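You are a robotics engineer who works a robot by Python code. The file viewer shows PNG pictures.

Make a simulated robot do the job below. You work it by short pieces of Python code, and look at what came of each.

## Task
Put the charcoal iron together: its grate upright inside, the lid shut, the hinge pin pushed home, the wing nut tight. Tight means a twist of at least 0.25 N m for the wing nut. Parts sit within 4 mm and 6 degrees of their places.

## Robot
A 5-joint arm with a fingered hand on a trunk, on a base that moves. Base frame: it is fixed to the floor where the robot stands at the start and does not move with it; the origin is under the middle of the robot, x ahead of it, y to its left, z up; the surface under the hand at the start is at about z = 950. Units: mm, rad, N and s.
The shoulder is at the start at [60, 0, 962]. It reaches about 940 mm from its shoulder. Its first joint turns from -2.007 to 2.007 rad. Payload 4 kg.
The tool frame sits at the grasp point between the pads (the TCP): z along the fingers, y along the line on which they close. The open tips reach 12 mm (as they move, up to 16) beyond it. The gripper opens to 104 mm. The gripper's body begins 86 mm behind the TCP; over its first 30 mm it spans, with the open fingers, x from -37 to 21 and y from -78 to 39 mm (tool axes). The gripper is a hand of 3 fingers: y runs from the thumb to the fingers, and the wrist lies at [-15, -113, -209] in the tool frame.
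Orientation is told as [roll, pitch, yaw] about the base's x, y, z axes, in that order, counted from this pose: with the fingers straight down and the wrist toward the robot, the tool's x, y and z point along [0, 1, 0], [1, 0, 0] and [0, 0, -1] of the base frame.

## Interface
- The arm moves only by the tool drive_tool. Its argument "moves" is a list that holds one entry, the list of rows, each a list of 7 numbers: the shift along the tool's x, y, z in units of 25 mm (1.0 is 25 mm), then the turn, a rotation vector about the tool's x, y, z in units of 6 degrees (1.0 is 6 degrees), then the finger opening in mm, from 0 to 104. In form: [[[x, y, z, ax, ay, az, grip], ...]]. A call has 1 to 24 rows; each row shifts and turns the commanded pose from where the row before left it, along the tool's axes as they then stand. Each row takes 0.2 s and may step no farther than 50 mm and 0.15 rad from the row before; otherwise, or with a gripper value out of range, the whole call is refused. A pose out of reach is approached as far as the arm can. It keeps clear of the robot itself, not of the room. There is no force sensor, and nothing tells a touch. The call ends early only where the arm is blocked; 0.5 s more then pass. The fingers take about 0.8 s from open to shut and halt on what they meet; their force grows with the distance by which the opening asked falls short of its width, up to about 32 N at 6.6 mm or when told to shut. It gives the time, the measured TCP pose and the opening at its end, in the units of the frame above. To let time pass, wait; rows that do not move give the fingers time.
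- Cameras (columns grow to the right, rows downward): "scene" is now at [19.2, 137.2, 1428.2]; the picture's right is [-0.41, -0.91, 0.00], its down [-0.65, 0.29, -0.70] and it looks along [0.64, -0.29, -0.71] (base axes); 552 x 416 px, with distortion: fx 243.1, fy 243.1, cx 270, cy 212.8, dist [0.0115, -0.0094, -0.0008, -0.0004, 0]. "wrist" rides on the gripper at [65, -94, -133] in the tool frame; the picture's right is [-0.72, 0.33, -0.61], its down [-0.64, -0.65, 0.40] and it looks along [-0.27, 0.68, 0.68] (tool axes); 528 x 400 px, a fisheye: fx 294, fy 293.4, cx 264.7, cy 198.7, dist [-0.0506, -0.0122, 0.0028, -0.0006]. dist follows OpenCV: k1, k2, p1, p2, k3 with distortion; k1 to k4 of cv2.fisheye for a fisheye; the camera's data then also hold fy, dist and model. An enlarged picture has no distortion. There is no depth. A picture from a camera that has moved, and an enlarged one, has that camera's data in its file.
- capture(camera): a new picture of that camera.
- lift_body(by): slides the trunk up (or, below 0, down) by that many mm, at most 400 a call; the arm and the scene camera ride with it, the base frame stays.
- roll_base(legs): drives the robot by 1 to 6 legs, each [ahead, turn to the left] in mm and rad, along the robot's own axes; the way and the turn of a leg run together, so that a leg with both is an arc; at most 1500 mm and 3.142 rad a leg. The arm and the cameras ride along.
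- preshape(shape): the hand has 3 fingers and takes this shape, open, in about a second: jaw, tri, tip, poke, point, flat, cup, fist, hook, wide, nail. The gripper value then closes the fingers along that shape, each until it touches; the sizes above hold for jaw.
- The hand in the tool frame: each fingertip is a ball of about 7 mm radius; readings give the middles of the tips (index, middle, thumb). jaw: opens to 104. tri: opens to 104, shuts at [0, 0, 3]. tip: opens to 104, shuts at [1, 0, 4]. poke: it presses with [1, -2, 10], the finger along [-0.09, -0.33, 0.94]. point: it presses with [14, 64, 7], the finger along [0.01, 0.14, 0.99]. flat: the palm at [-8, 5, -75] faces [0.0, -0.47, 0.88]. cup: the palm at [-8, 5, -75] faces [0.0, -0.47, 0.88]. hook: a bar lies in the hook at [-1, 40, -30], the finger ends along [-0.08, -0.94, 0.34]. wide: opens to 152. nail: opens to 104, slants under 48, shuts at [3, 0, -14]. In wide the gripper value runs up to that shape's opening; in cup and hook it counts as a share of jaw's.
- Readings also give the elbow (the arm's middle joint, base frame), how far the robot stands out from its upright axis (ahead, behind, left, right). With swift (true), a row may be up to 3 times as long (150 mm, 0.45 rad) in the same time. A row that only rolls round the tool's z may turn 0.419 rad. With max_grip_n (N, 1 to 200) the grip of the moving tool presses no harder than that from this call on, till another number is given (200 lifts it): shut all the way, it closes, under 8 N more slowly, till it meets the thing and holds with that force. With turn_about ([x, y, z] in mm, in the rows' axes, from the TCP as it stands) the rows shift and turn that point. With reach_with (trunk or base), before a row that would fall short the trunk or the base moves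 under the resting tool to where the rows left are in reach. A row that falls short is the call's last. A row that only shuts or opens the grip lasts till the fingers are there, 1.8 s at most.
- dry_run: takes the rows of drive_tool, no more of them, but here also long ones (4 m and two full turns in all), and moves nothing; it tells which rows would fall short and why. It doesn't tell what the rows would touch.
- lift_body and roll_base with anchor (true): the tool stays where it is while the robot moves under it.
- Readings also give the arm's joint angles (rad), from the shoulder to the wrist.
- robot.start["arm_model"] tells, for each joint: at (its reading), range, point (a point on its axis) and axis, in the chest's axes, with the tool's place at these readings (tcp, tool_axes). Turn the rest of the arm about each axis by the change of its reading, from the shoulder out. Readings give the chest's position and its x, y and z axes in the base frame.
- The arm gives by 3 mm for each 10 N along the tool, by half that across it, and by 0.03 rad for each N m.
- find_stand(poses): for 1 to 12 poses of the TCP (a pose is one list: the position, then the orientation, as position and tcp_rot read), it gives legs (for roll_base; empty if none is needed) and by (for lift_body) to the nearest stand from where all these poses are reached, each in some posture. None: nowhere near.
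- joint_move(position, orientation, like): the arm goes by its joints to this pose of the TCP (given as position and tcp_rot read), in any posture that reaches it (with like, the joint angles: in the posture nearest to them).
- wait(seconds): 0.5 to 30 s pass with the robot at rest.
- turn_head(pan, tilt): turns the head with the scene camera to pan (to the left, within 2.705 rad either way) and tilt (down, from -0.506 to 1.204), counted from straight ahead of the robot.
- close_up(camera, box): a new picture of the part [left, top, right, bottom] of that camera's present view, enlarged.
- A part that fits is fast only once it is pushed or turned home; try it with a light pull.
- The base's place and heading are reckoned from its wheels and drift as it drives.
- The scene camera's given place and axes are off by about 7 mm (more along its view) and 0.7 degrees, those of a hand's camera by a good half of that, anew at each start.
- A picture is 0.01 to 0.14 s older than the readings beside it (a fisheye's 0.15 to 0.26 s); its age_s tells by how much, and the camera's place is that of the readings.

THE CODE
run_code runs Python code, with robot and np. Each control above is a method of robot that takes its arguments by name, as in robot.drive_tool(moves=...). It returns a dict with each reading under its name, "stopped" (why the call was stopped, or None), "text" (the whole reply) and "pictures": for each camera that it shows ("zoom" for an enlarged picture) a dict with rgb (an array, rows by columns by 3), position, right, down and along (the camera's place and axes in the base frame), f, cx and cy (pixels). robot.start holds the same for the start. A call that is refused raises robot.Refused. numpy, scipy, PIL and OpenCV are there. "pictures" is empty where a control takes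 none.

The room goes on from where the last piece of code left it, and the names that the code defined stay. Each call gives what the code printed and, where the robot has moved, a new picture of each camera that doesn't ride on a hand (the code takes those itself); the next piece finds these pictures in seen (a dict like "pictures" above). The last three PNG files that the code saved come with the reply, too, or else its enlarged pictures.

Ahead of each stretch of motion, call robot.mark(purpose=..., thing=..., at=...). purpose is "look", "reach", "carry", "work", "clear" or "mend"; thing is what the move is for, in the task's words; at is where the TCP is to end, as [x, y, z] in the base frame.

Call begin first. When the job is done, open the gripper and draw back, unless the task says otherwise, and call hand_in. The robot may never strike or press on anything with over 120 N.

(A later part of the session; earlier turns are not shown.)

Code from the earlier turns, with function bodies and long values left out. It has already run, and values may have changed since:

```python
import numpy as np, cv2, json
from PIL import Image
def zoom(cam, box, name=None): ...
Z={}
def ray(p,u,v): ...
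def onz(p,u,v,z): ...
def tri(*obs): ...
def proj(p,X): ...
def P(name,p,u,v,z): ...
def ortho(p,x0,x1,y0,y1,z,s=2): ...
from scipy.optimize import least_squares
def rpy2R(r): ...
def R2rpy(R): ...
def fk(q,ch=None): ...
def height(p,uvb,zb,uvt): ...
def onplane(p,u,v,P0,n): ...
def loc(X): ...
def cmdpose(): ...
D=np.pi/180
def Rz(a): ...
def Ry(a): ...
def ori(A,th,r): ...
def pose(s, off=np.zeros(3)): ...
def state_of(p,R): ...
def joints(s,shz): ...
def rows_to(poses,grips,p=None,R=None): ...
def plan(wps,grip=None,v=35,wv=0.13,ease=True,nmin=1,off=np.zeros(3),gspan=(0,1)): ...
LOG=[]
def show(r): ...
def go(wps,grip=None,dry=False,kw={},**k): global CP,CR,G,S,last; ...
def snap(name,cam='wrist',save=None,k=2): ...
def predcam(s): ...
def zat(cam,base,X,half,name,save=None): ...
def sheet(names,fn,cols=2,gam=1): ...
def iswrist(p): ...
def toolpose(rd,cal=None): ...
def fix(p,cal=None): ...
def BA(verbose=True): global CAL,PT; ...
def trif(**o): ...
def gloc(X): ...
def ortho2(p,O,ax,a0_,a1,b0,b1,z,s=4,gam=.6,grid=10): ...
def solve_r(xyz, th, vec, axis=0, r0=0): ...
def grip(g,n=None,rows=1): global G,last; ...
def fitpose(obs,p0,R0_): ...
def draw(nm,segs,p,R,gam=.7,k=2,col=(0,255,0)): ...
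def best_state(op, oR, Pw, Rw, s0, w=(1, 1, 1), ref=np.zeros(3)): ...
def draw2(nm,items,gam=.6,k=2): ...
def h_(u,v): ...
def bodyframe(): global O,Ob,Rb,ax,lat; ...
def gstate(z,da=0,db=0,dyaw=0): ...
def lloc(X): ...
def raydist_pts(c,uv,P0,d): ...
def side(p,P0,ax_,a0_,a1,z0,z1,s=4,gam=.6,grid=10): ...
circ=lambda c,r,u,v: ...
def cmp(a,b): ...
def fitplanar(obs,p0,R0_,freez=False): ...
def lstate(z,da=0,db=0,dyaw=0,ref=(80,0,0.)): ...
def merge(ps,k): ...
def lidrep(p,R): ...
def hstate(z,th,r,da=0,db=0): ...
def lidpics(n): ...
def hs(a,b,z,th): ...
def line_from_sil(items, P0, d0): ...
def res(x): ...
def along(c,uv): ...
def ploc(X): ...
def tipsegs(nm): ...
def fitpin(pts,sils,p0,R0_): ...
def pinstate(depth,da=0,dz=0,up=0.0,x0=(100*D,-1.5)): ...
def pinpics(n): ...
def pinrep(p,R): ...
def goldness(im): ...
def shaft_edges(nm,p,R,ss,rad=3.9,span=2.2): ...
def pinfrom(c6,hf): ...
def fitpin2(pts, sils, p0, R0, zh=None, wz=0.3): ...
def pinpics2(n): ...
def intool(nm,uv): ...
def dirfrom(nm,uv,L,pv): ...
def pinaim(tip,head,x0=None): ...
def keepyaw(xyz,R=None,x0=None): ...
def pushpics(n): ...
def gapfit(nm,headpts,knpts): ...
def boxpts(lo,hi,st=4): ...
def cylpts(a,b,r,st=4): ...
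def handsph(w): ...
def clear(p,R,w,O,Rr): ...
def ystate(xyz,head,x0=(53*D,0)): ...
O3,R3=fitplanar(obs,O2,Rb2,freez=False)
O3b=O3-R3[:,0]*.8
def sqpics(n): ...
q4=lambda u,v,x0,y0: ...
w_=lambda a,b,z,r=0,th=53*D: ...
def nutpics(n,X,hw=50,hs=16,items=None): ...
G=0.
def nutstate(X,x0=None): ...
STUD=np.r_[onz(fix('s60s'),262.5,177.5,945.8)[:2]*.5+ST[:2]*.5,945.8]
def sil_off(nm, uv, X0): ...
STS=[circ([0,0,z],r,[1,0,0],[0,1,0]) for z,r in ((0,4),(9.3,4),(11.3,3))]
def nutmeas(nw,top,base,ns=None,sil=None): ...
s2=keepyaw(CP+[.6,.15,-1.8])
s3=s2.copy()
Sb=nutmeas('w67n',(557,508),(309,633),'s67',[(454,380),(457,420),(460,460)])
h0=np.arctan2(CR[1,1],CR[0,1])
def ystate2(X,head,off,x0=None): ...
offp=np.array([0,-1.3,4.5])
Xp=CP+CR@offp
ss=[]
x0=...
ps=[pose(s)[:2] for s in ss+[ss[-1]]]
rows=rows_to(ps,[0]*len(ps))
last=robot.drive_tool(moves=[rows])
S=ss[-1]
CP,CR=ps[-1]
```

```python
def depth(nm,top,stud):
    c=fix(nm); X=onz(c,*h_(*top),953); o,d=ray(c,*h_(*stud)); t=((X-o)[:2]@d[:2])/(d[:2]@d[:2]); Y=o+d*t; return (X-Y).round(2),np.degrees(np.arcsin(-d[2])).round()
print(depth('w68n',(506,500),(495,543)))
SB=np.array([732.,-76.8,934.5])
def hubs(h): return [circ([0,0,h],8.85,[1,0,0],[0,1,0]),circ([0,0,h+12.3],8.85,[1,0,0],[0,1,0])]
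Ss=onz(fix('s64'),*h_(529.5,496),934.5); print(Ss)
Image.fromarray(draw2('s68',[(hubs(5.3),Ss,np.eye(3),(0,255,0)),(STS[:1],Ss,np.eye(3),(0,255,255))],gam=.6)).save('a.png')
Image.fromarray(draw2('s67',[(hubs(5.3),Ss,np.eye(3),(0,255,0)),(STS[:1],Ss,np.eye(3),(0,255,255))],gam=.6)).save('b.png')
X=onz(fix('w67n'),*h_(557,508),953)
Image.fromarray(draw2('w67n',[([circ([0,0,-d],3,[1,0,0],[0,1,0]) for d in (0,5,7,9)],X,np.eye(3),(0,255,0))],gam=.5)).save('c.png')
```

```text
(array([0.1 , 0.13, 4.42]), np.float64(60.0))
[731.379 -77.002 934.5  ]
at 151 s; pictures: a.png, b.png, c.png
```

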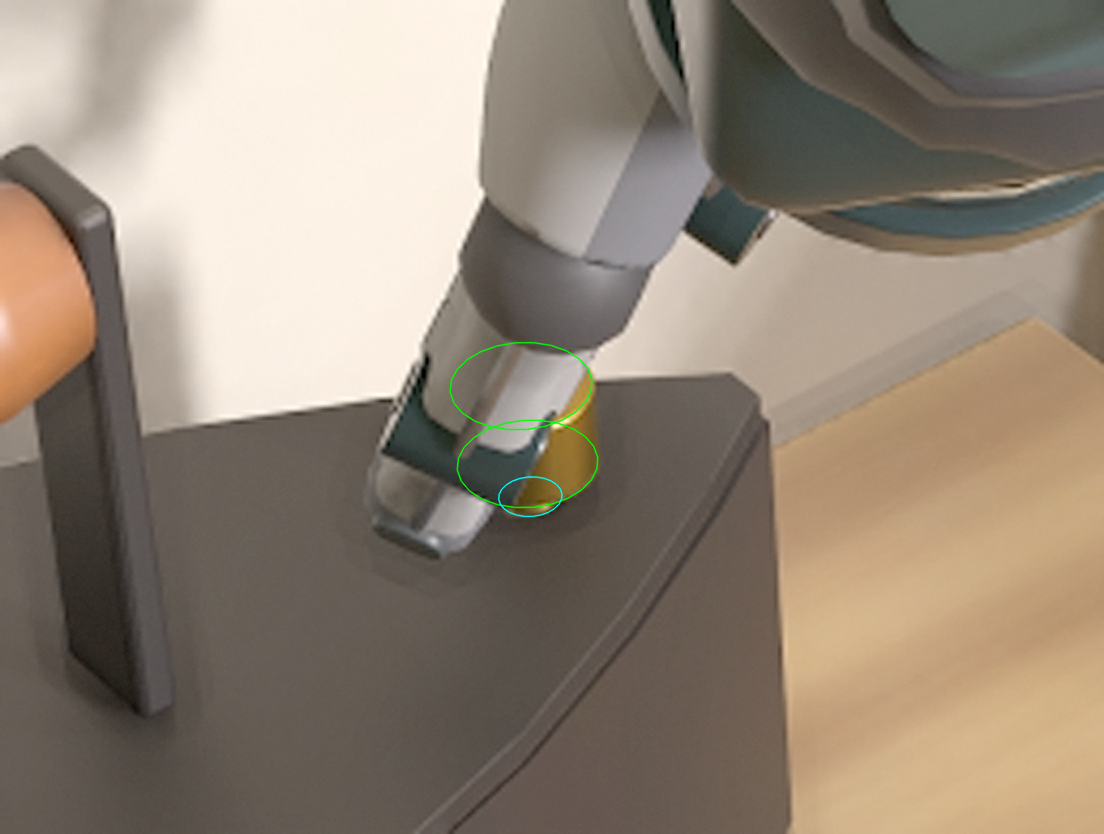

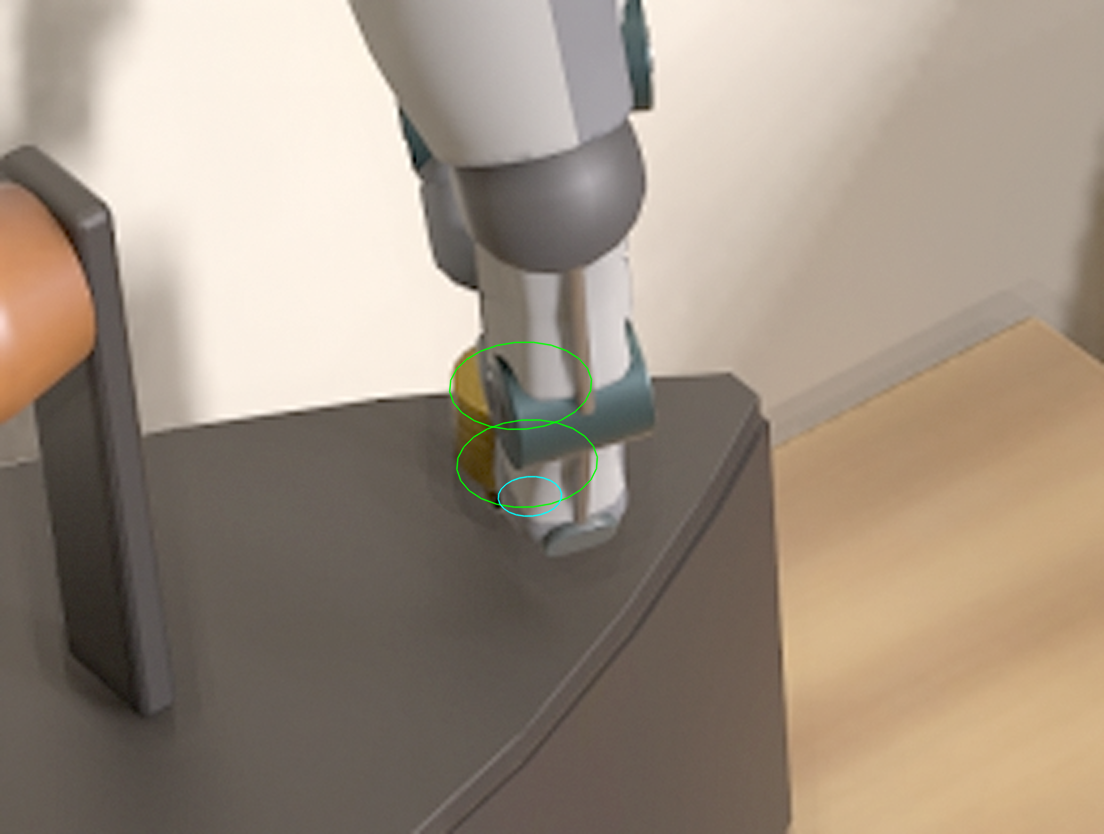

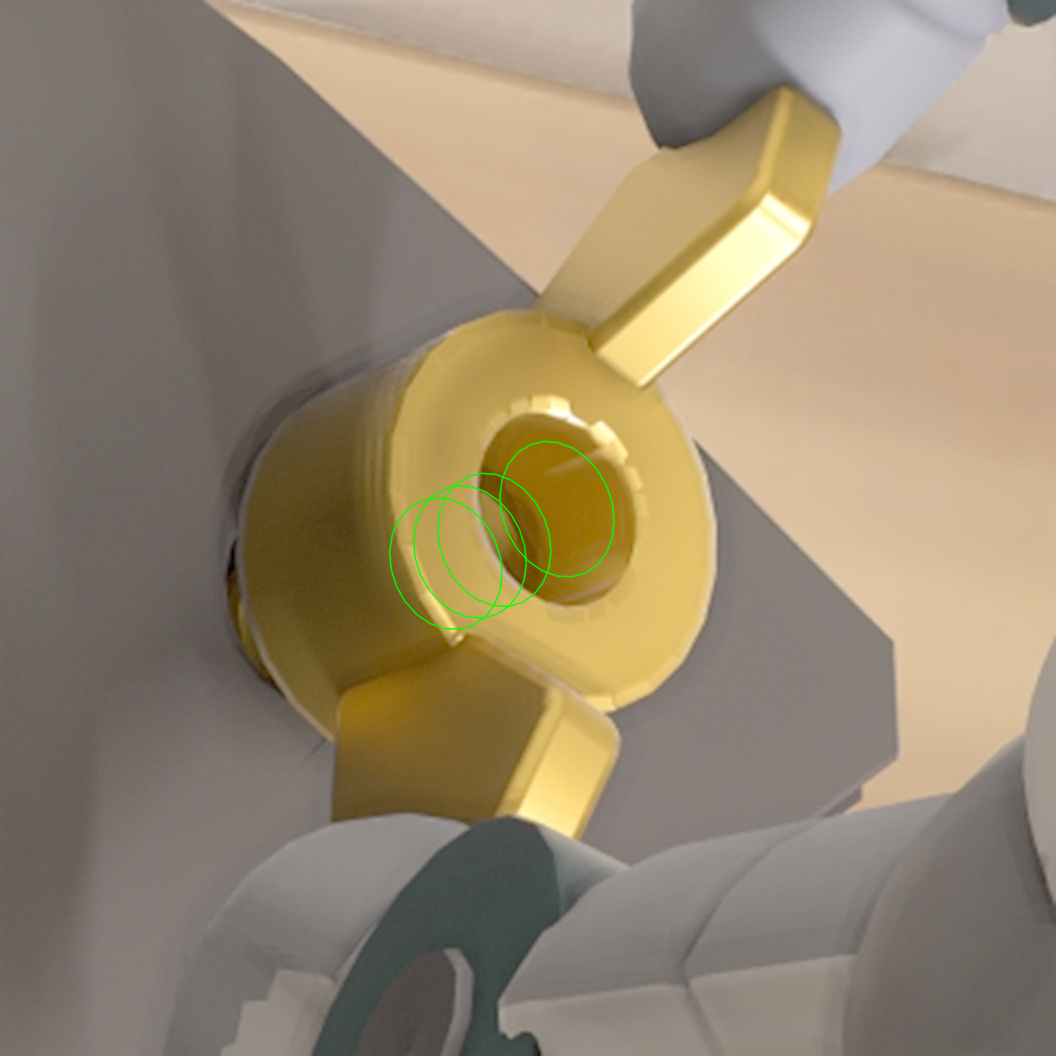

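```python
AXc=Xp.copy(); WO=80; yi=WO/2+7
offi=np.array([0,yi+.1,4.5])
def istate(rho,phi,dz=0,head=None,x0=(53*D,0.04)):
    X=AXc+[rho*np.cos(phi),rho*np.sin(phi),dz]
    return ystate2(X,h0 if head is None else head,offi,x0)
print(clear(CP,CR,WO,O3b,R3))
for ph in range(0,-360,-45):
    s=istate(19.2,ph*D,-3); p,R,A=pose(s); print(ph,{k:(float(min(v)) if k!='bmax' else v) for k,v in clear(p,R,WO,O3b,R3).items() if k!='hinge'})
wps=[istate(38,-12*D,1,h0-17*D,(50*D,.4)),istate(26,8*D,.5,h0-4*D),istate(19.5,2*D,0)]
rows,ps,s,g=plan(wps,v=14,wv=.13); print([tuple((p+R@offi-AXc).round().astype(int).tolist()) for p,R in ps])
robot.mark(purpose='reach',thing='wing nut',at=[float(v) for v in wps[-1][:3]])
grip(WO,n=200)
go(wps,v=14,wv=.13)
nutpics(69,SB+[0,0,15],44,10)
```

```text
{'post': (np.float64(16.9), np.float64(36.1)), 'handle': (np.float64(29.2), np.float64(37.8)), 'lid': (np.float64(13.0), np.float64(73.6)), 'hinge': (np.float64(134.1), np.float64(165.3)), 'bmax': 33}
0 {'post': 23.7, 'handle': 27.3, 'lid': 10.0, 'bmax': 39}
-45 {'post': 36.4, 'handle': 39.9, 'lid': 9.9, 'bmax': 30}
-90 {'post': 43.5, 'handle': 47.1, 'lid': 10.0, 'bmax': 16}
-135 {'post': 40.7, 'handle': 44.2, 'lid': 10.0, 'bmax': 4}
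-180 {'post': 29.7, 'handle': 33.2, 'lid': 10.0, 'bmax': 2}
-225 {'post': 17.4, 'handle': 20.8, 'lid': 10.1, 'bmax': 11}
-270 {'post': 11.7, 'handle': 14.3, 'lid': 9.9, 'bmax': 25}
-315 {'post': 14.0, 'handle': 16.8, 'lid': 10.0, 'bmax': 37}
[(37, -27, 0), (38, -17, 1), (37, -10, 1), (35, -4, 1), (30, 1, 1), (24, 4, 0), (19, 1, 0)]
stopped None t 152.1 pos [735.3, -79.5, 959.3] rot [0.495, 0.002, -0.734] w 82.9 chest [-0.3, 0.6, 1062.1] q [0.169, 0.592, 0.0, 1.641, 0.0, 0.12, 0.733]
  err [0.5 0.6 1.7] [-0.     0.003 -0.   ] tips [[-0.4, 47.5, 4.5], [-8.7, -4.3, -48.3], [0.1, -48.0, 3.1]]
stopped None t 154.0 pos [709.0, -68.7, 959.5] rot [0.032, 0.001, -0.171] w 82.9 chest [-0.3, 0.7, 1062.1] q [0.131, 0.581, 0.0, 1.553, 0.0, 0.361, 0.052]
  err [0.6 0.2 1.1] [-0.     0.001  0.004] tips [[-0.4, 47.5, 4.5], [-9.1, -4.8, -47.1], [0.1, -48.0, 3.1]]
at 154 s; pictures: scene, a.png, b.png
```

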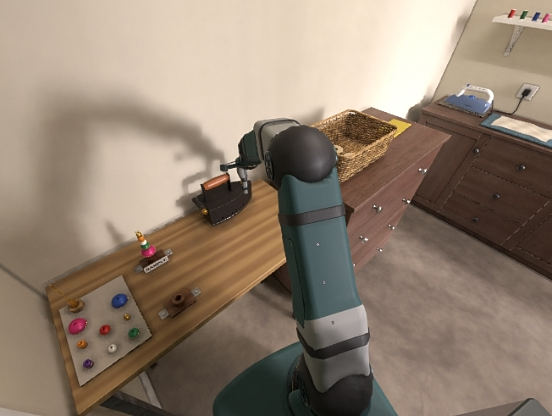

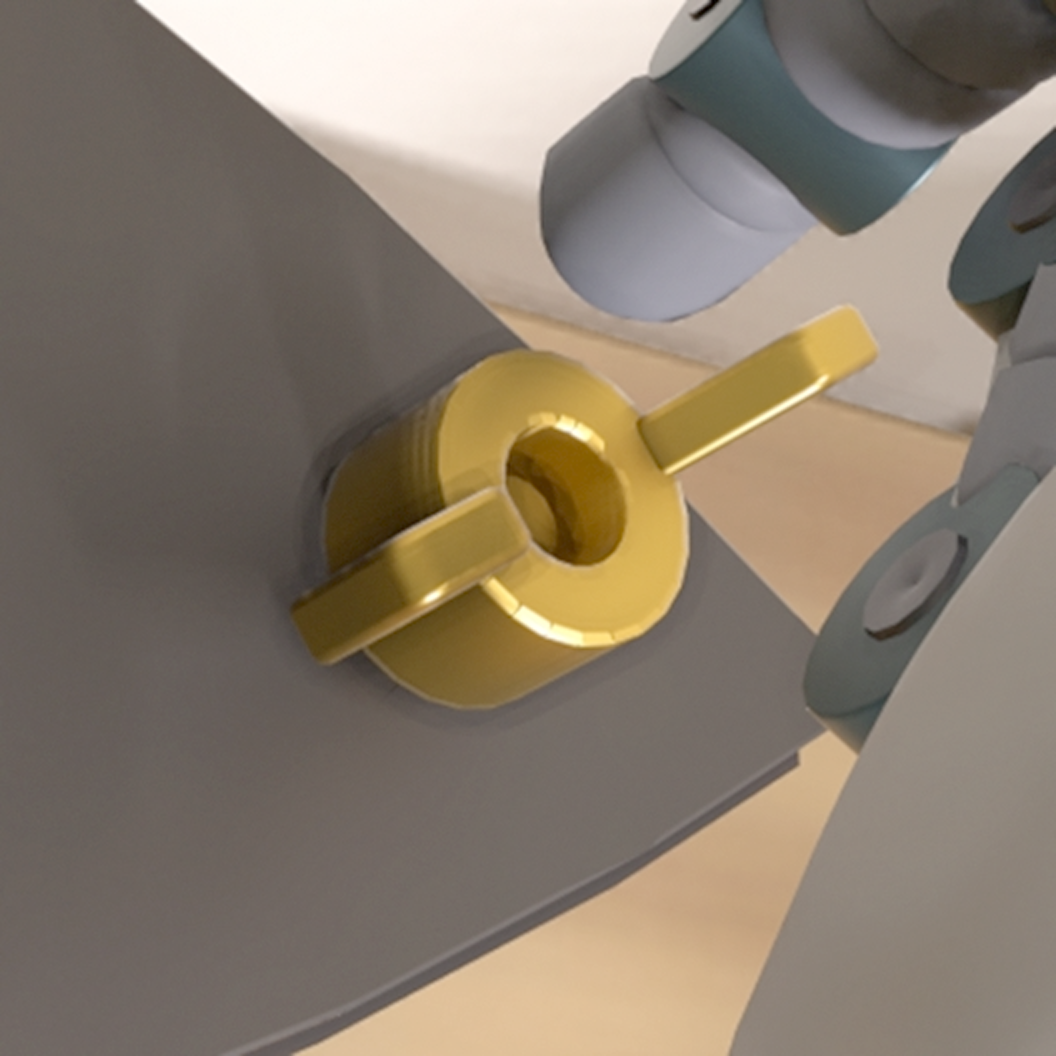

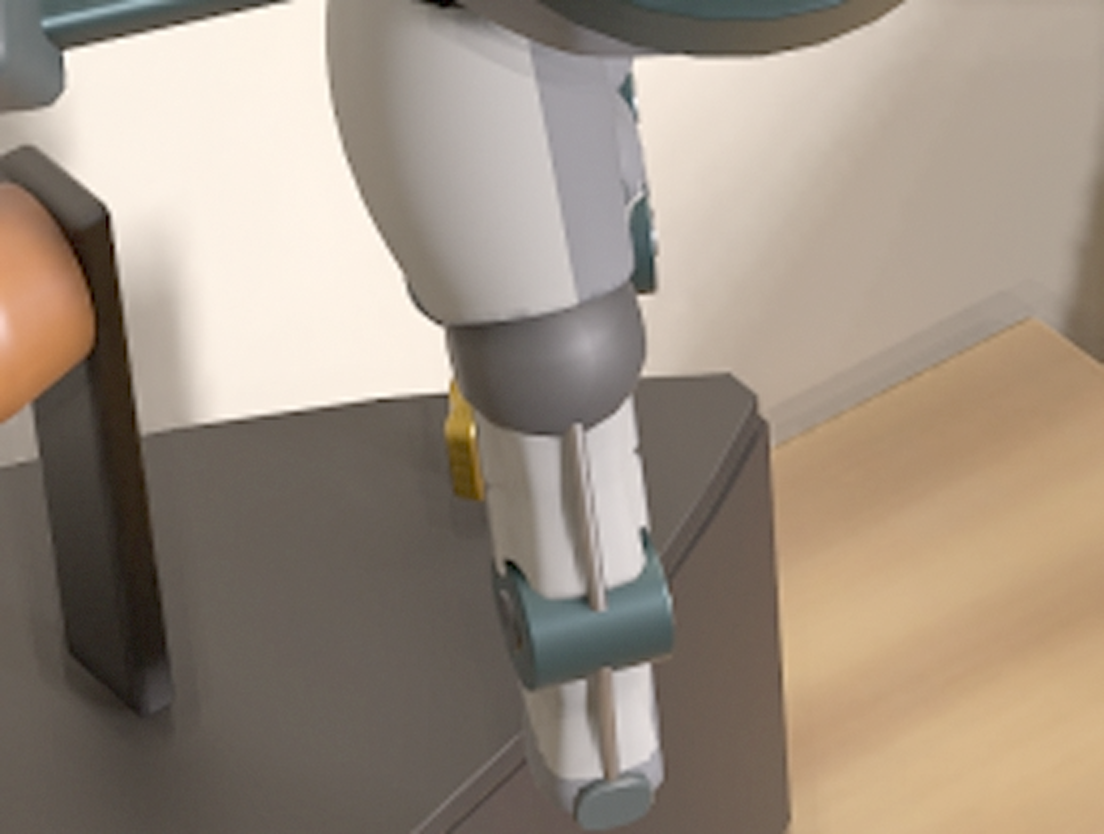

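```python
def nutfit(nm,pts,hb,yaw0):
    obs=[(nm,m,h_(*uv)) for m,uv in pts]
    p,R=fitplanar(obs,SB+[0,0,hb],Rz(yaw0)); return p,R
Np,NR=nutfit('w69n',[((0,0,12.5),(565,497)),((20.1,0,22),(866,328)),((13.3,0,22.6),(797,362)),((-13.3,0,22.6),(512,518)),((-20.1,0,22),(412,575)),((-19.9,0,10.3),(308,633))],4.5,-.73)
print(Np,np.degrees(np.arctan2(NR[1,0],NR[0,0])))
for h in (14,16,18):
    X=onz(fix('w69n'),*h_(652,213),Np[2]+h)-Np; print(h,X.round(1),np.hypot(*X[:2]).round(1),np.degrees(np.arctan2(X[1],X[0])).round())
X=onz(fix('w69n'),*h_(565,497),Np[2]+12.5)
Image.fromarray(draw2('w69n',[([circ([0,0,-d],3,[1,0,0],[0,1,0]) for d in (4,5,6,7)],X,np.eye(3),(0,255,0)),tipsegs('w69n')],gam=.5)).save('a.png')
c=fix('w69n'); print('nose',onz(c,*h_(826,733),934.5),onz(fix('w67n'),*h_(898,752),934.5))
```

```text
res mm [-0.4  0.1  0.1 -0.1  0.6 -0.2  0.   0.   0.4 -0.3 -0.6  0.4] x [ 2.802 -0.864  0.047  0.   ]
[734.802 -77.664 939.   ] -39.14985136870815
14 [21.3 -1.2 14. ] 21.3 -3.0
16 [19.4 -0.  16. ] 19.4 -0.0
18 [17.6  1.2 18. ] 17.6 4.0
nose [ 742.415 -111.511  934.5  ] [ 739.973 -110.609  934.5  ]
at 154 s; pictures: a.png
```

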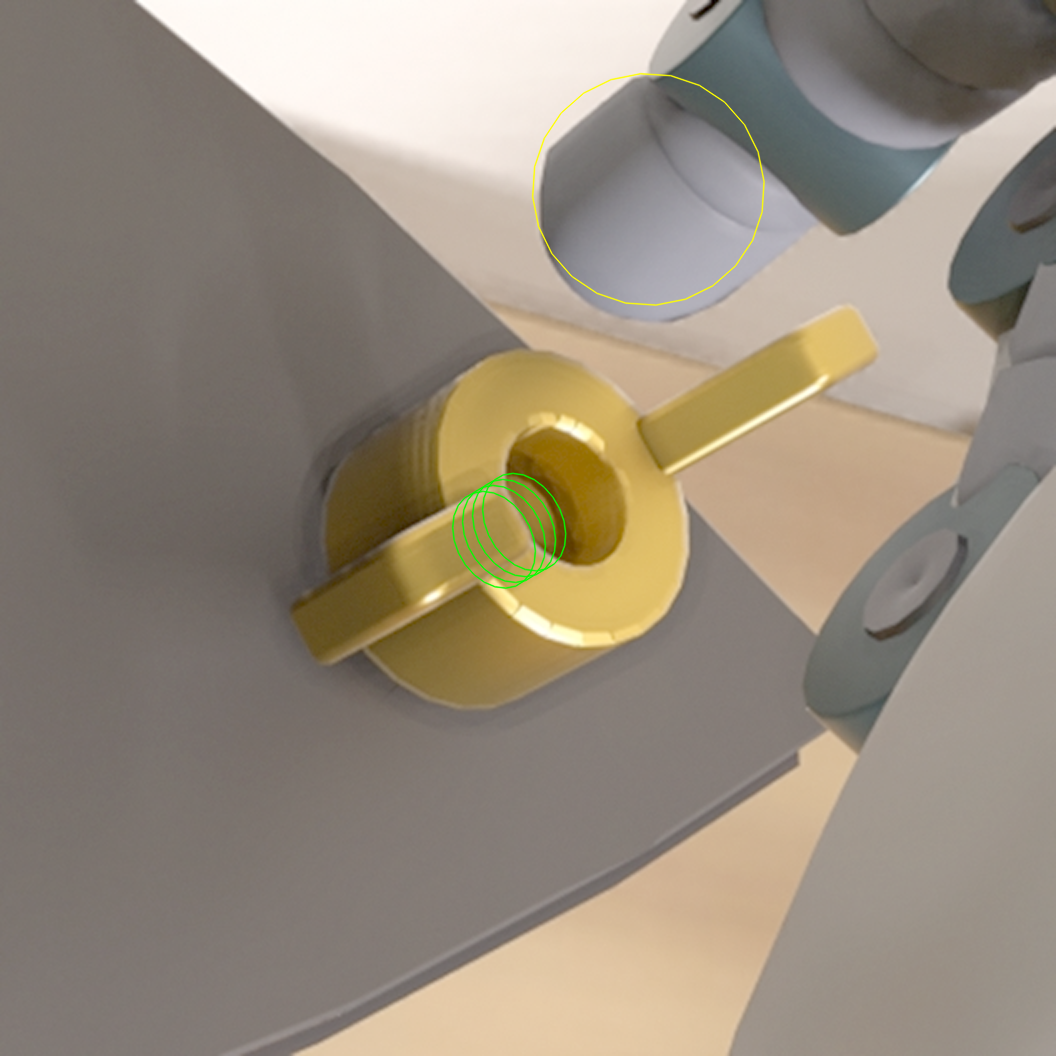

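```python
PHI=2.; DZ=0.
def circle(to,dz,step=24,rho=19.2,settle=1):
    global PHI,DZ,S,CP,CR,last
    n=int(np.ceil((PHI-to)/step))+1; w=np.ones(n); w[0]=w[-1]=.5; u=np.cumsum(w)/w.sum()
    ss=[istate(rho,(PHI+(to-PHI)*t)*D,DZ+(dz-DZ)*t) for t in u]
    robot.mark(purpose='work',thing='wing nut',at=[float(v) for v in ss[-1][:3]])
    ps=[pose(s)[:2] for s in ss+[ss[-1]]*settle]; rows=rows_to(ps,[G]*len(ps))
    for i in range(0,len(rows),24):
        last=robot.drive_tool(moves=[rows[i:i+24]]); LOG.append(last)
        if last['stopped']: print('STOPPED',last['text']); return
    S=ss[-1]; CP,CR=ps[-1]; PHI=to; DZ=dz; show(last)
circle(-185,-1)
nutpics(70,SB+[0,0,15],44,10)
```

```text
stopped None t 156.4 pos [668.0, -70.1, 956.7] rot [0.025, -0.004, -0.175] w 79.9 chest [-0.4, 0.4, 1062.1] q [0.141, 0.483, 0.0, 1.724, 0.0, 0.286, 0.04]
  err [-1.8 -2.2 -0.7] [-0.004 -0.003  0.   ] tips [[0.0, 43.9, 4.7], [-9.1, -4.8, -47.1], [0.1, -48.0, 3.1]]
at 157 s; pictures: scene, a.png, b.png
```

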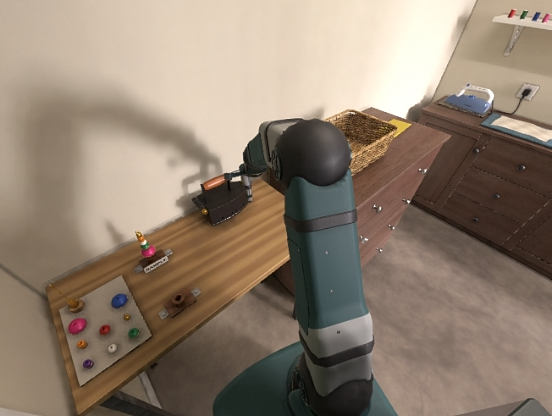

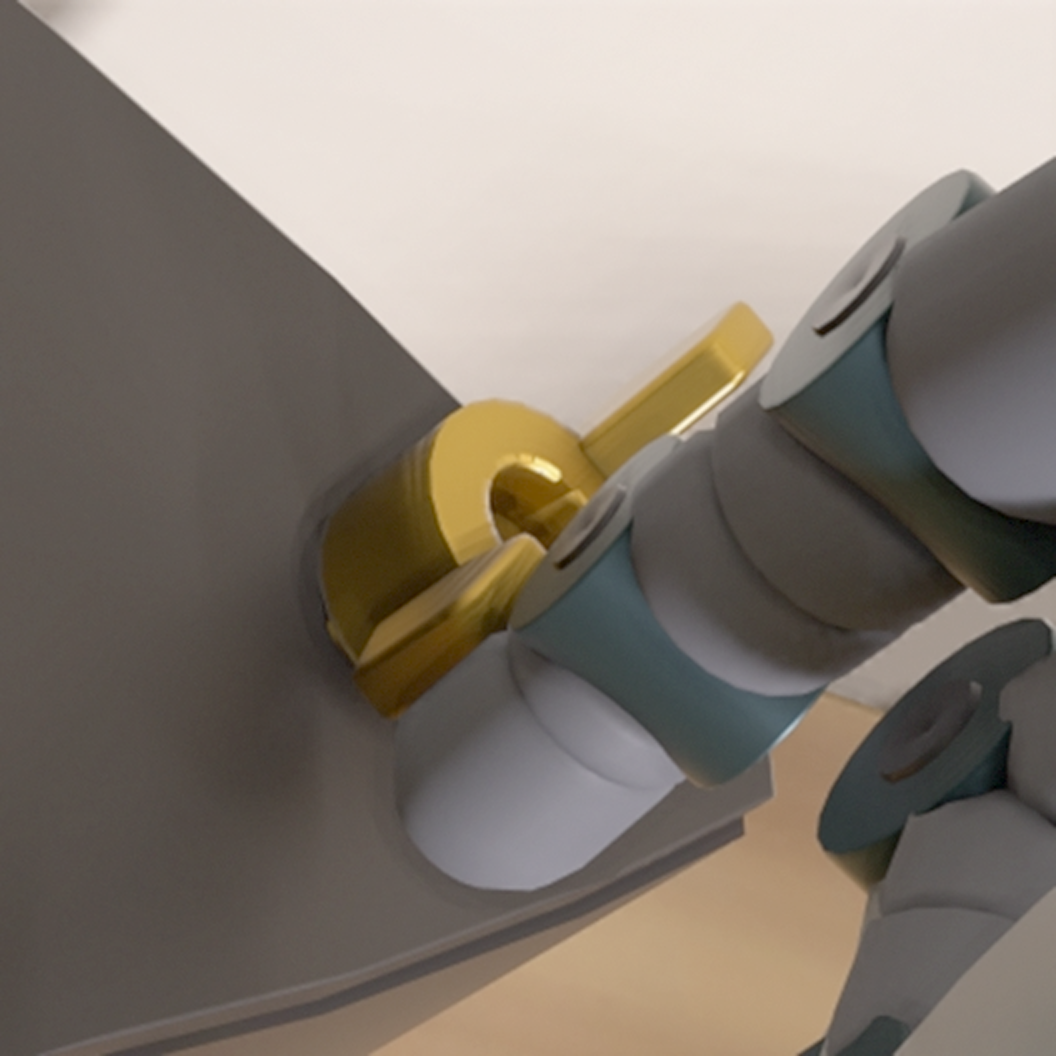

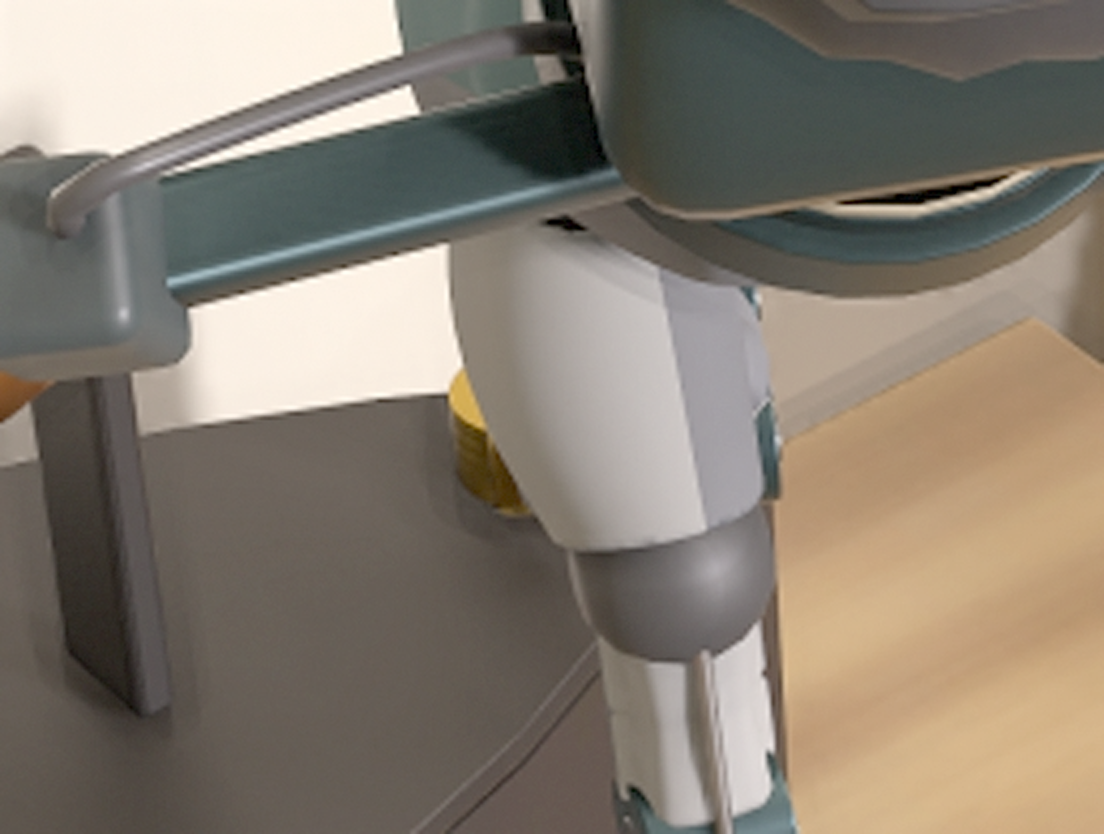

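```python
Np,NR=nutfit('w70n',[((0,0,12.5),(541,510)),((20.1,0,22),(757,320)),((13.3,0,22.6),(724,362)),((8.6,0,12.5),(596,458)),((-19.9,0,10.3),(374,696))],4.5,-.5)
print(Np,np.degrees(np.arctan2(NR[1,0],NR[0,0])))
for h in (14,16,18):
    X=onz(fix('w70n'),*h_(515,775),Np[2]+h)-Np; print(h,X.round(1),np.hypot(*X[:2]).round(1),np.degrees(np.arctan2(X[1],X[0])).round())
c=fix('w70n'); print('nose',onz(c,*h_(773,797),934.5)-Np, 'before',onz(fix('w69n'),*h_(826,733),934.5)-onz(fix('w69n'),*h_(565,497),951.5)+[0,0,12.5])
zat('wrist',Z['w70'],SB+[0,0,10],18,'w70z')
Image.fromarray(draw2('w70z',[],gam=.5)).save('a.png')
Image.fromarray(draw2('s70',[(hubs(5.3),Ss,np.eye(3),(0,255,0)),(STS[:1],Ss,np.eye(3),(0,255,255))],gam=.6)[250:650,300:800].repeat(2,0).repeat(2,1)).save('b.png')
Image.fromarray(draw2('s68',[(hubs(5.3),Ss,np.eye(3),(0,255,0)),(STS[:1],Ss,np.eye(3),(0,255,255))],gam=.6)[250:650,300:800].repeat(2,0).repeat(2,1)).save('c.png')
```

```text
res mm [-0.2  0.8  0.4 -0.5  0.2 -0.5  0.   0.2 -0.4  0.1] x [ 1.621 -0.689  0.108  0.   ]
[733.621 -77.489 939.   ] -22.485681009699277
14 [-20.7  -1.2  14. ] 20.7 -177.0
16 [-22.5  -0.   16. ] 22.5 -180.0
18 [-24.3   1.2  18. ] 24.3 177.0
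nose [  8.042 -34.256  -4.5  ] before [  7.258 -33.385  -4.5  ]
at 157 s; pictures: a.png, b.png, c.png
```

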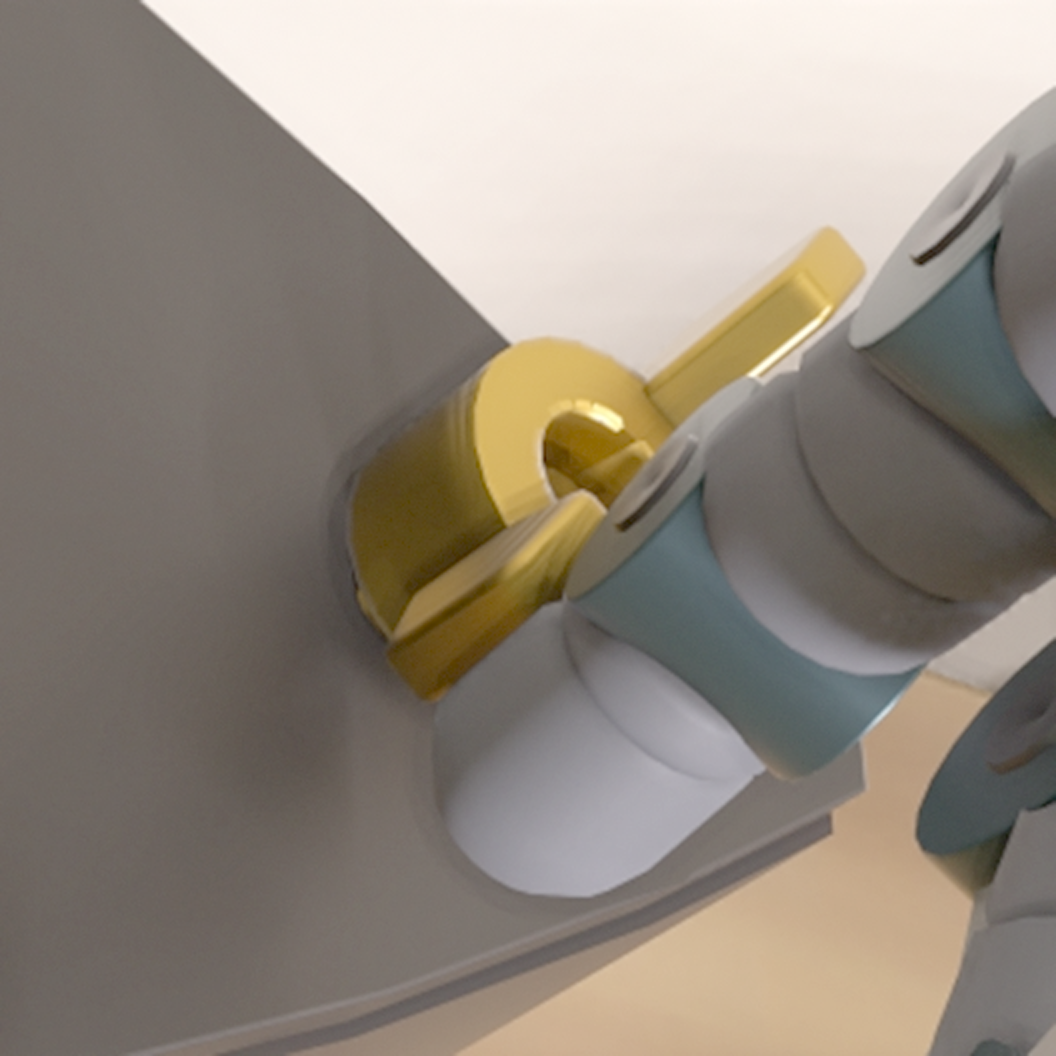

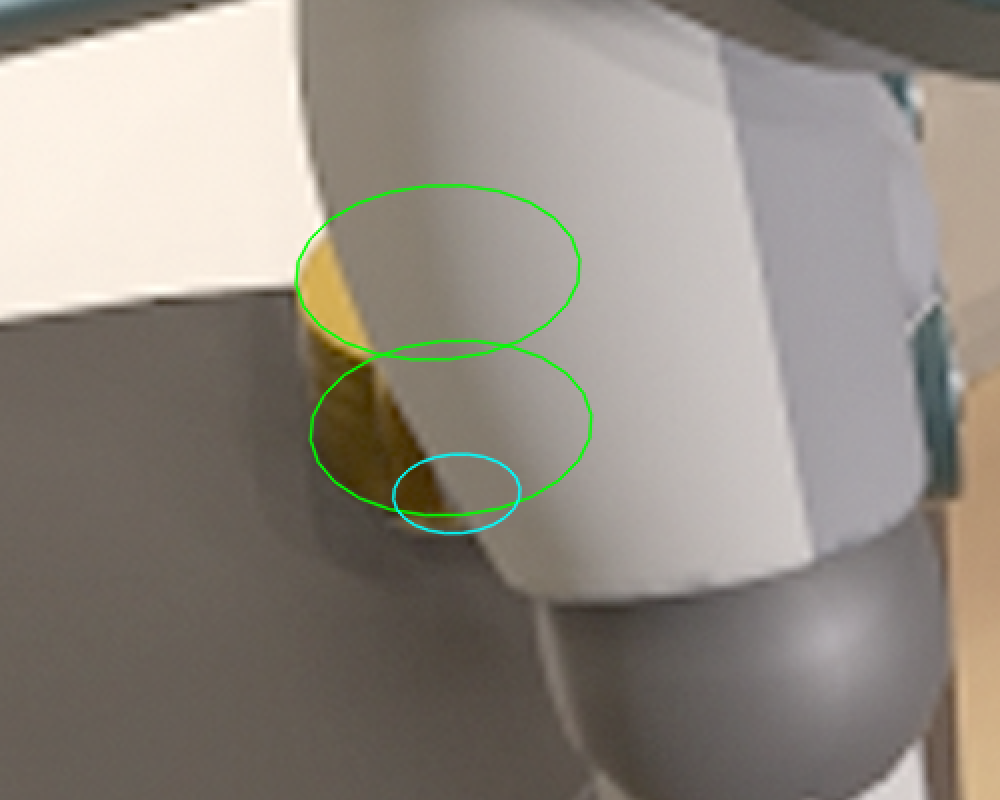

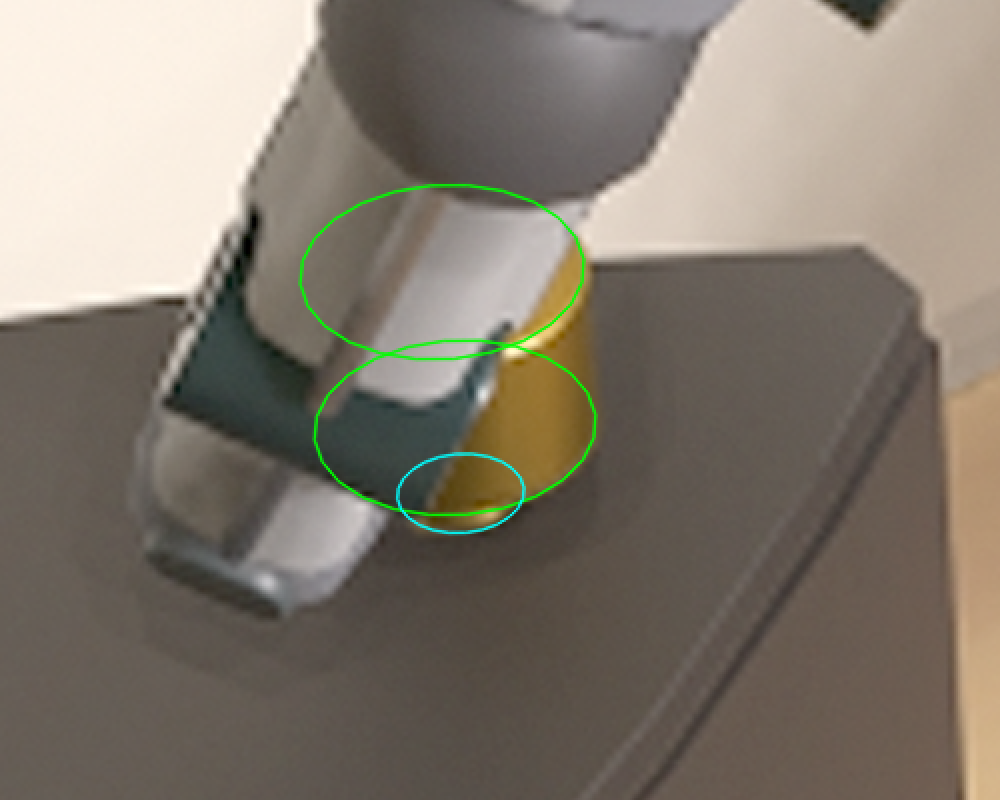

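```python
def intool_plane(nm,uv,x):
    c=fix(nm); pt,Rt=toolpose(c['rd']); return (Rt.T@(onplane(c,*h_(*uv),pt+Rt[:,0]*x,Rt[:,0])-pt)).round(1)
for nm,ball,dip,pip in (('w70n',(515,775),(594,528),(860,287)),('w57k',(668,208),(690,137),(780,68)),('w50k',(283,360),(352,145),None),('w61n',(640,190),(700,5),None),('w69n',(652,213),(712,5),None)):
    B_,D_=intool_plane(nm,ball,-1),intool_plane(nm,dip,6.5); print(nm,Z[nm]['rd']['width'],B_,D_,np.degrees(np.arctan2(D_[1]-B_[1],B_[2]-D_[2])).round(),intool_plane(nm,pip,7.5) if pip else '')
for dth in (0,15,22):
  for ph in (0,-90,-180,-270,-315):
    X=AXc+[19*np.cos(ph*D),19*np.sin(ph*D),-3]; p,R,A=pose([*X,(53-dth)*D,.04],offi); s=np.r_[p,(53-dth)*D,.04]
    print(dth,ph,joints(s,1062)[0],{k:(float(min(v)) if k!='bmax' else v) for k,v in clear(p,R,WO,O3b,R3).items() if k!='hinge'})
```

```text
w70n 79.9 [-1.  46.3  4.3] [ 6.5 53.5 -7.8] 31.0 [  7.5  59.1 -28.9]
w57k 92.1 [-1.  56.3  4.1] [ 6.5 57.2 -8.7] 4.0 [  7.5  57.3 -28.6]
w50k 24.8 [-1. 24. 11.] [ 6.5 36.2 -0.4] 47.0 
w61n 49.2 [-1.  30.   3.1] [ 6.5 37.9 -9.1] 33.0 
w69n 82.9 [-1.  45.5  3.8] [ 6.5 49.4 -8.1] 18.0 
0 0 [0.13 0.59 1.56 0.35 0.04] {'post': 23.8, 'handle': 27.4, 'lid': 10.0, 'bmax': 39}
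0 -90 [0.16 0.54 1.63 0.33 0.04] {'post': 43.7, 'handle': 47.1, 'lid': 10.1, 'bmax': 15}
0 -180 [0.14 0.49 1.72 0.29 0.04] {'post': 29.6, 'handle': 33.1, 'lid': 10.0, 'bmax': 2}
0 -270 [0.11 0.53 1.65 0.32 0.04] {'post': 10.9, 'handle': 13.5, 'lid': 9.9, 'bmax': 26}
0 -315 [0.11 0.57 1.59 0.34 0.04] {'post': 13.5, 'handle': 16.8, 'lid': 9.9, 'bmax': 37}
15 0 [ 0.13  0.54  1.8  -0.1   0.04] {'post': 22.7, 'handle': 25.3, 'lid': 10.0, 'bmax': 30}
15 -90 [ 0.16  0.5   1.86 -0.13  0.04] {'post': 43.5, 'handle': 45.9, 'lid': 10.0, 'bmax': 7}
15 -180 [ 0.14  0.45  1.94 -0.16  0.04] {'post': 30.2, 'handle': 32.9, 'lid': 10.0, 'bmax': -6}
15 -270 [ 0.11  0.49  1.88 -0.14  0.04] {'post': 8.5, 'handle': 11.7, 'lid': 9.9, 'bmax': 17}
15 -315 [ 0.11  0.52  1.83 -0.11  0.04] {'post': 11.6, 'handle': 14.1, 'lid': 9.9, 'bmax': 28}
22 0 [ 0.13  0.55  1.88 -0.32  0.04] {'post': 23.0, 'handle': 25.2, 'lid': 10.0, 'bmax': 28}
22 -90 [ 0.16  0.51  1.94 -0.34  0.04] {'post': 43.7, 'handle': 45.9, 'lid': 10.0, 'bmax': 5}
22 -180 [ 0.14  0.47  2.02 -0.38  0.04] {'post': 32.9, 'handle': 33.3, 'lid': 9.9, 'bmax': -9}
22 -270 [ 0.11  0.5   1.96 -0.35  0.04] {'post': 8.3, 'handle': 11.8, 'lid': 9.8, 'bmax': 15}
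22 -315 [ 0.11  0.53  1.91 -0.33  0.04] {'post': 11.7, 'handle': 14.1, 'lid': 9.9, 'bmax': 26}
at 157 s; pictures: none, as the robot has not moved
```

```python
AXc=AXc+[1.0,.6,0]
def circle(to,dz,step=24,rho=18.7,settle=1,w1=None):
    global PHI,DZ,S,CP,CR,last,G,offi
    n=int(np.ceil((PHI-to)/step))+1; w=np.ones(n); w[0]=w[-1]=.5; u=np.cumsum(w)/w.sum()
    w1=G if w1 is None else w1; ss=[]; gs=[]
    for t in u:
        g=G+(w1-G)*t; offi=np.array([0,g/2+7.1,4.5-(g-80)*.04]); ss.append(istate(rho,(PHI+(to-PHI)*t)*D,DZ+(dz-DZ)*t)); gs.append(g)
    if w1!=G:   # the fingers follow sooner than the arm: give them their value a row later, in steps of over 3 mm
        gs=[G]+gs[:-1]; gs=[G+4*np.floor((g-G)/4+.5) for g in gs]
    robot.mark(purpose='work',thing='wing nut',at=[float(v) for v in ss[-1][:3]])
    ps=[pose(s)[:2] for s in ss+[ss[-1]]*settle]; rows=rows_to(ps,gs+[w1]*settle)
    for i in range(0,len(rows),24):
        last=robot.drive_tool(moves=[rows[i:i+24]]); LOG.append(last)
        if last['stopped']: print('STOPPED',last['text']); return
    S=ss[-1]; CP,CR=ps[-1]; PHI=to; DZ=dz; G=float(w1); show(last)
offi=np.array([0,55.1,3.9])
for ph in (-225,-270,-315):
    s=istate(18.7,ph*D,-3); p,R,A=pose(s); print(ph,{k:(float(min(v)) if k!='bmax' else v) for k,v in clear(p,R,96,O3b,R3).items() if k!='hinge'})
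circle(-368,-1,w1=96)
nutpics(71,SB+[0,0,15],44,10)
```

```text
-225 {'post': 16.8, 'handle': 20.2, 'lid': 9.6, 'bmax': 9}
-270 {'post': 11.1, 'handle': 13.8, 'lid': 9.4, 'bmax': 23}
-315 {'post': 13.2, 'handle': 16.4, 'lid': 9.4, 'bmax': 34}
stopped None t 159.3 pos [702.0, -69.5, 956.7] rot [0.028, 0.003, -0.172] w 93.1 chest [-0.1, 0.8, 1062.1] q [0.134, 0.567, 0.0, 1.583, 0.0, 0.347, 0.045]
  err [ 1.5  0.7 -0.1] [-0.002  0.003  0.003] tips [[-0.3, 60.9, 2.4], [-9.1, -4.8, -47.1], [0.2, -56.3, 3.0]]
at 160 s; pictures: scene, a.png, b.png
```

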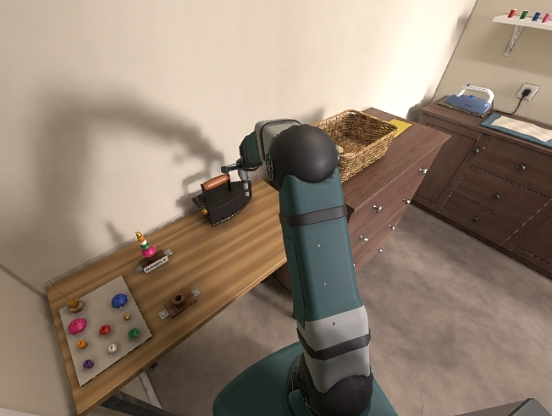

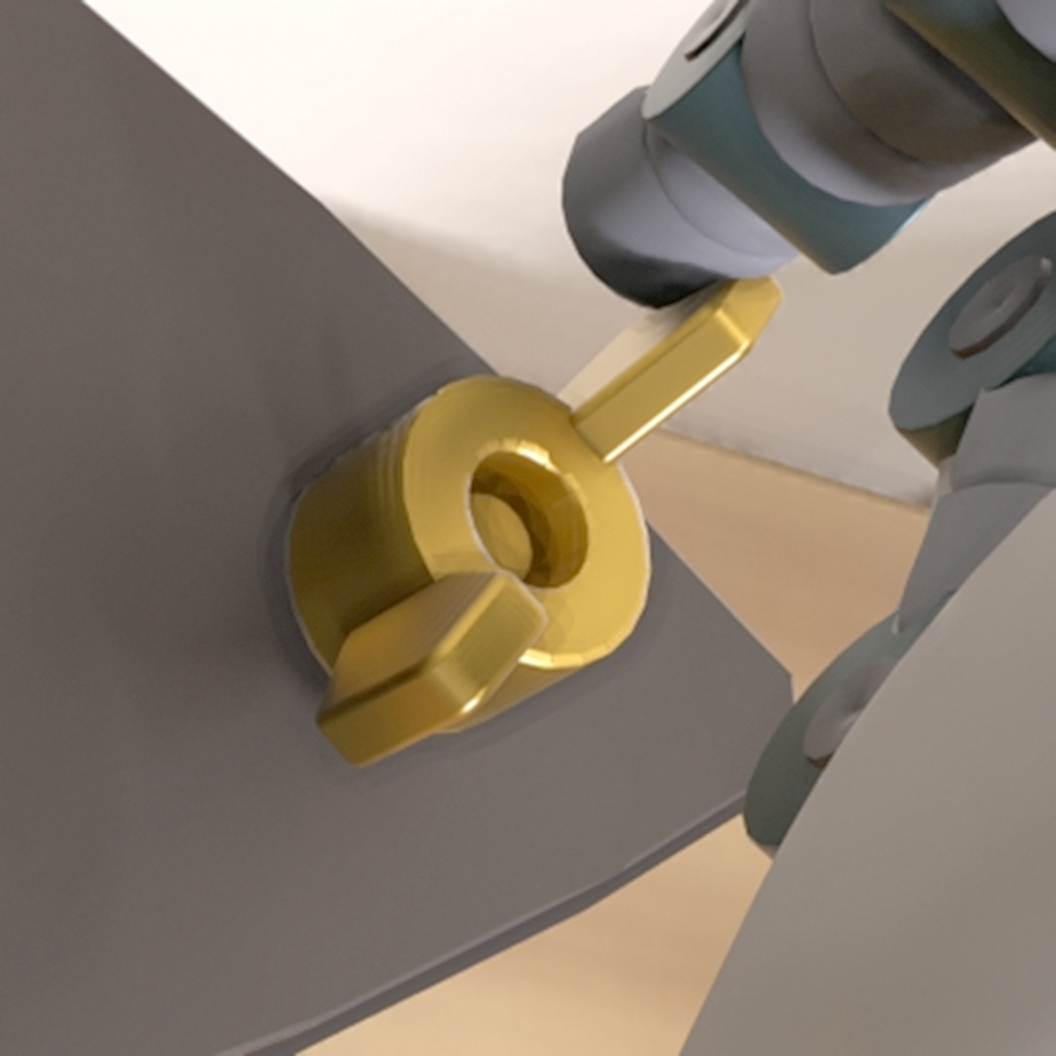

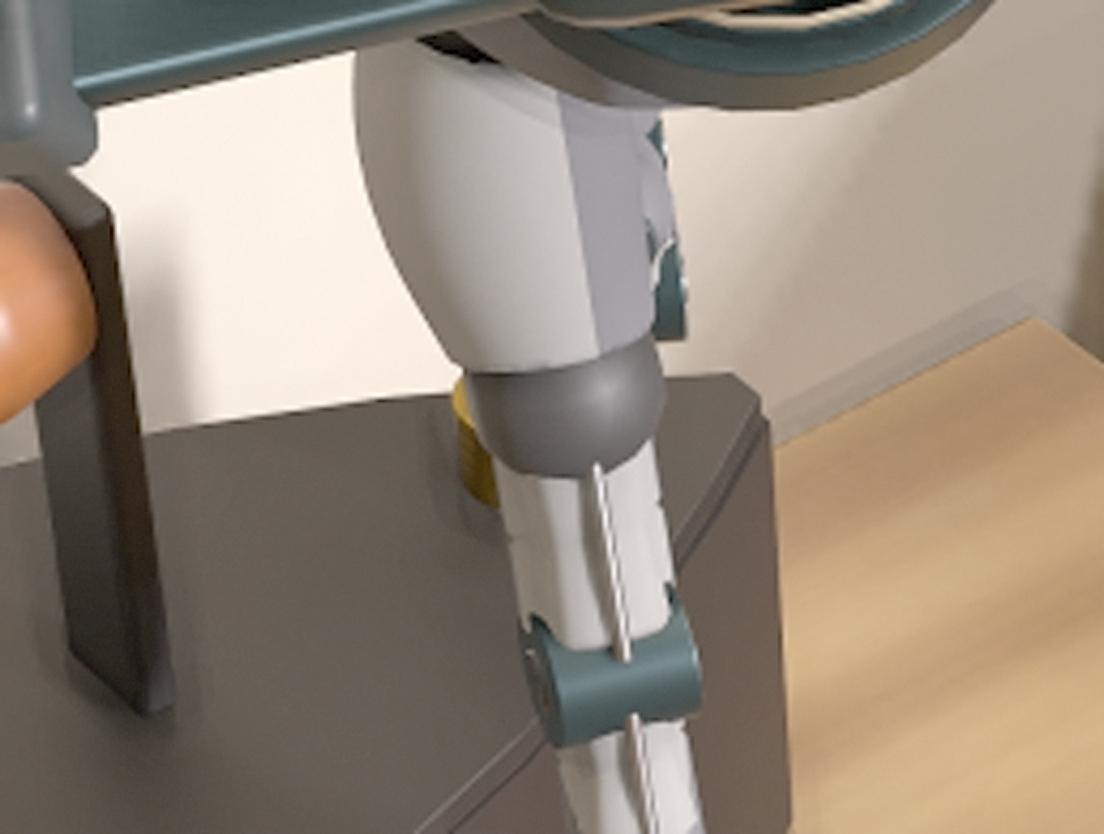

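```python
Np,NR=nutfit('w71n',[((0,0,12.5),(528,519)),((20.1,0,22),(762,287)),((13.3,0,22.6),(733,330)),((8.6,0,12.5),(589,438)),((-13.3,0,22.6),(525,597)),((-20.1,0,22),(447,687)),((-19.9,0,10.3),(338,742))],3.3,-.4)
print(Np,np.degrees(np.arctan2(NR[1,0],NR[0,0])))
for h in (14,16,18):
    X=onz(fix('w71n'),*h_(668,205),Np[2]+h)-Np; print(h,X.round(1),np.hypot(*X[:2]).round(1),np.degrees(np.arctan2(X[1],X[0])).round())
print(intool_plane('w71n',(668,205),-1),intool_plane('w71n',(715,25),6.5))
zat('wrist',Z['w71'],SB+[0,0,15],16,'w71z')
X=onz(fix('w71n'),*h_(528,519),Np[2]+12.5)
Image.fromarray(draw2('w71z',[([circ([0,0,-d],3,[1,0,0],[0,1,0]) for d in (2,3,4,5)]+[circ([0,0,0],4.3,[1,0,0],[0,1,0])],X,np.eye(3),(0,255,0))],gam=.5)).save('a.png')
X=onz(fix('w69n'),*h_(565,497),951.5)
Image.fromarray(draw2('w69n',[([circ([0,0,-d],3,[1,0,0],[0,1,0]) for d in (5,)]+[circ([0,0,0],4.3,[1,0,0],[0,1,0])],X,np.eye(3),(0,255,0))],gam=.5,k=5)[1000:1600,1100:1700]).save('b.png')
Image.fromarray(draw2('s71',[(hubs(5.3),Ss,np.eye(3),(0,255,0)),(STS[:1],Ss,np.eye(3),(0,255,255))],gam=.6)[250:650,300:800].repeat(2,0).repeat(2,1)).save('c.png')
```

```text
res mm [-0.3  0.3  0.6 -0.8 -0.   0.   0.   0.2 -0.1  0.   0.5 -0.4 -0.5  0.4] x [ 1.091 -0.292  0.021  0.   ]
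[733.091 -77.092 937.8  ] -21.698247153739885
14 [26.7 -4.2 14. ] 27.0 -9.0
16 [24.6 -3.  16. ] 24.8 -7.0
18 [22.6 -1.7 18. ] 22.7 -4.0
[-1.  56.8  2.8] [ 6.5 58.4 -8.8]
at 160 s; pictures: a.png, b.png, c.png
```

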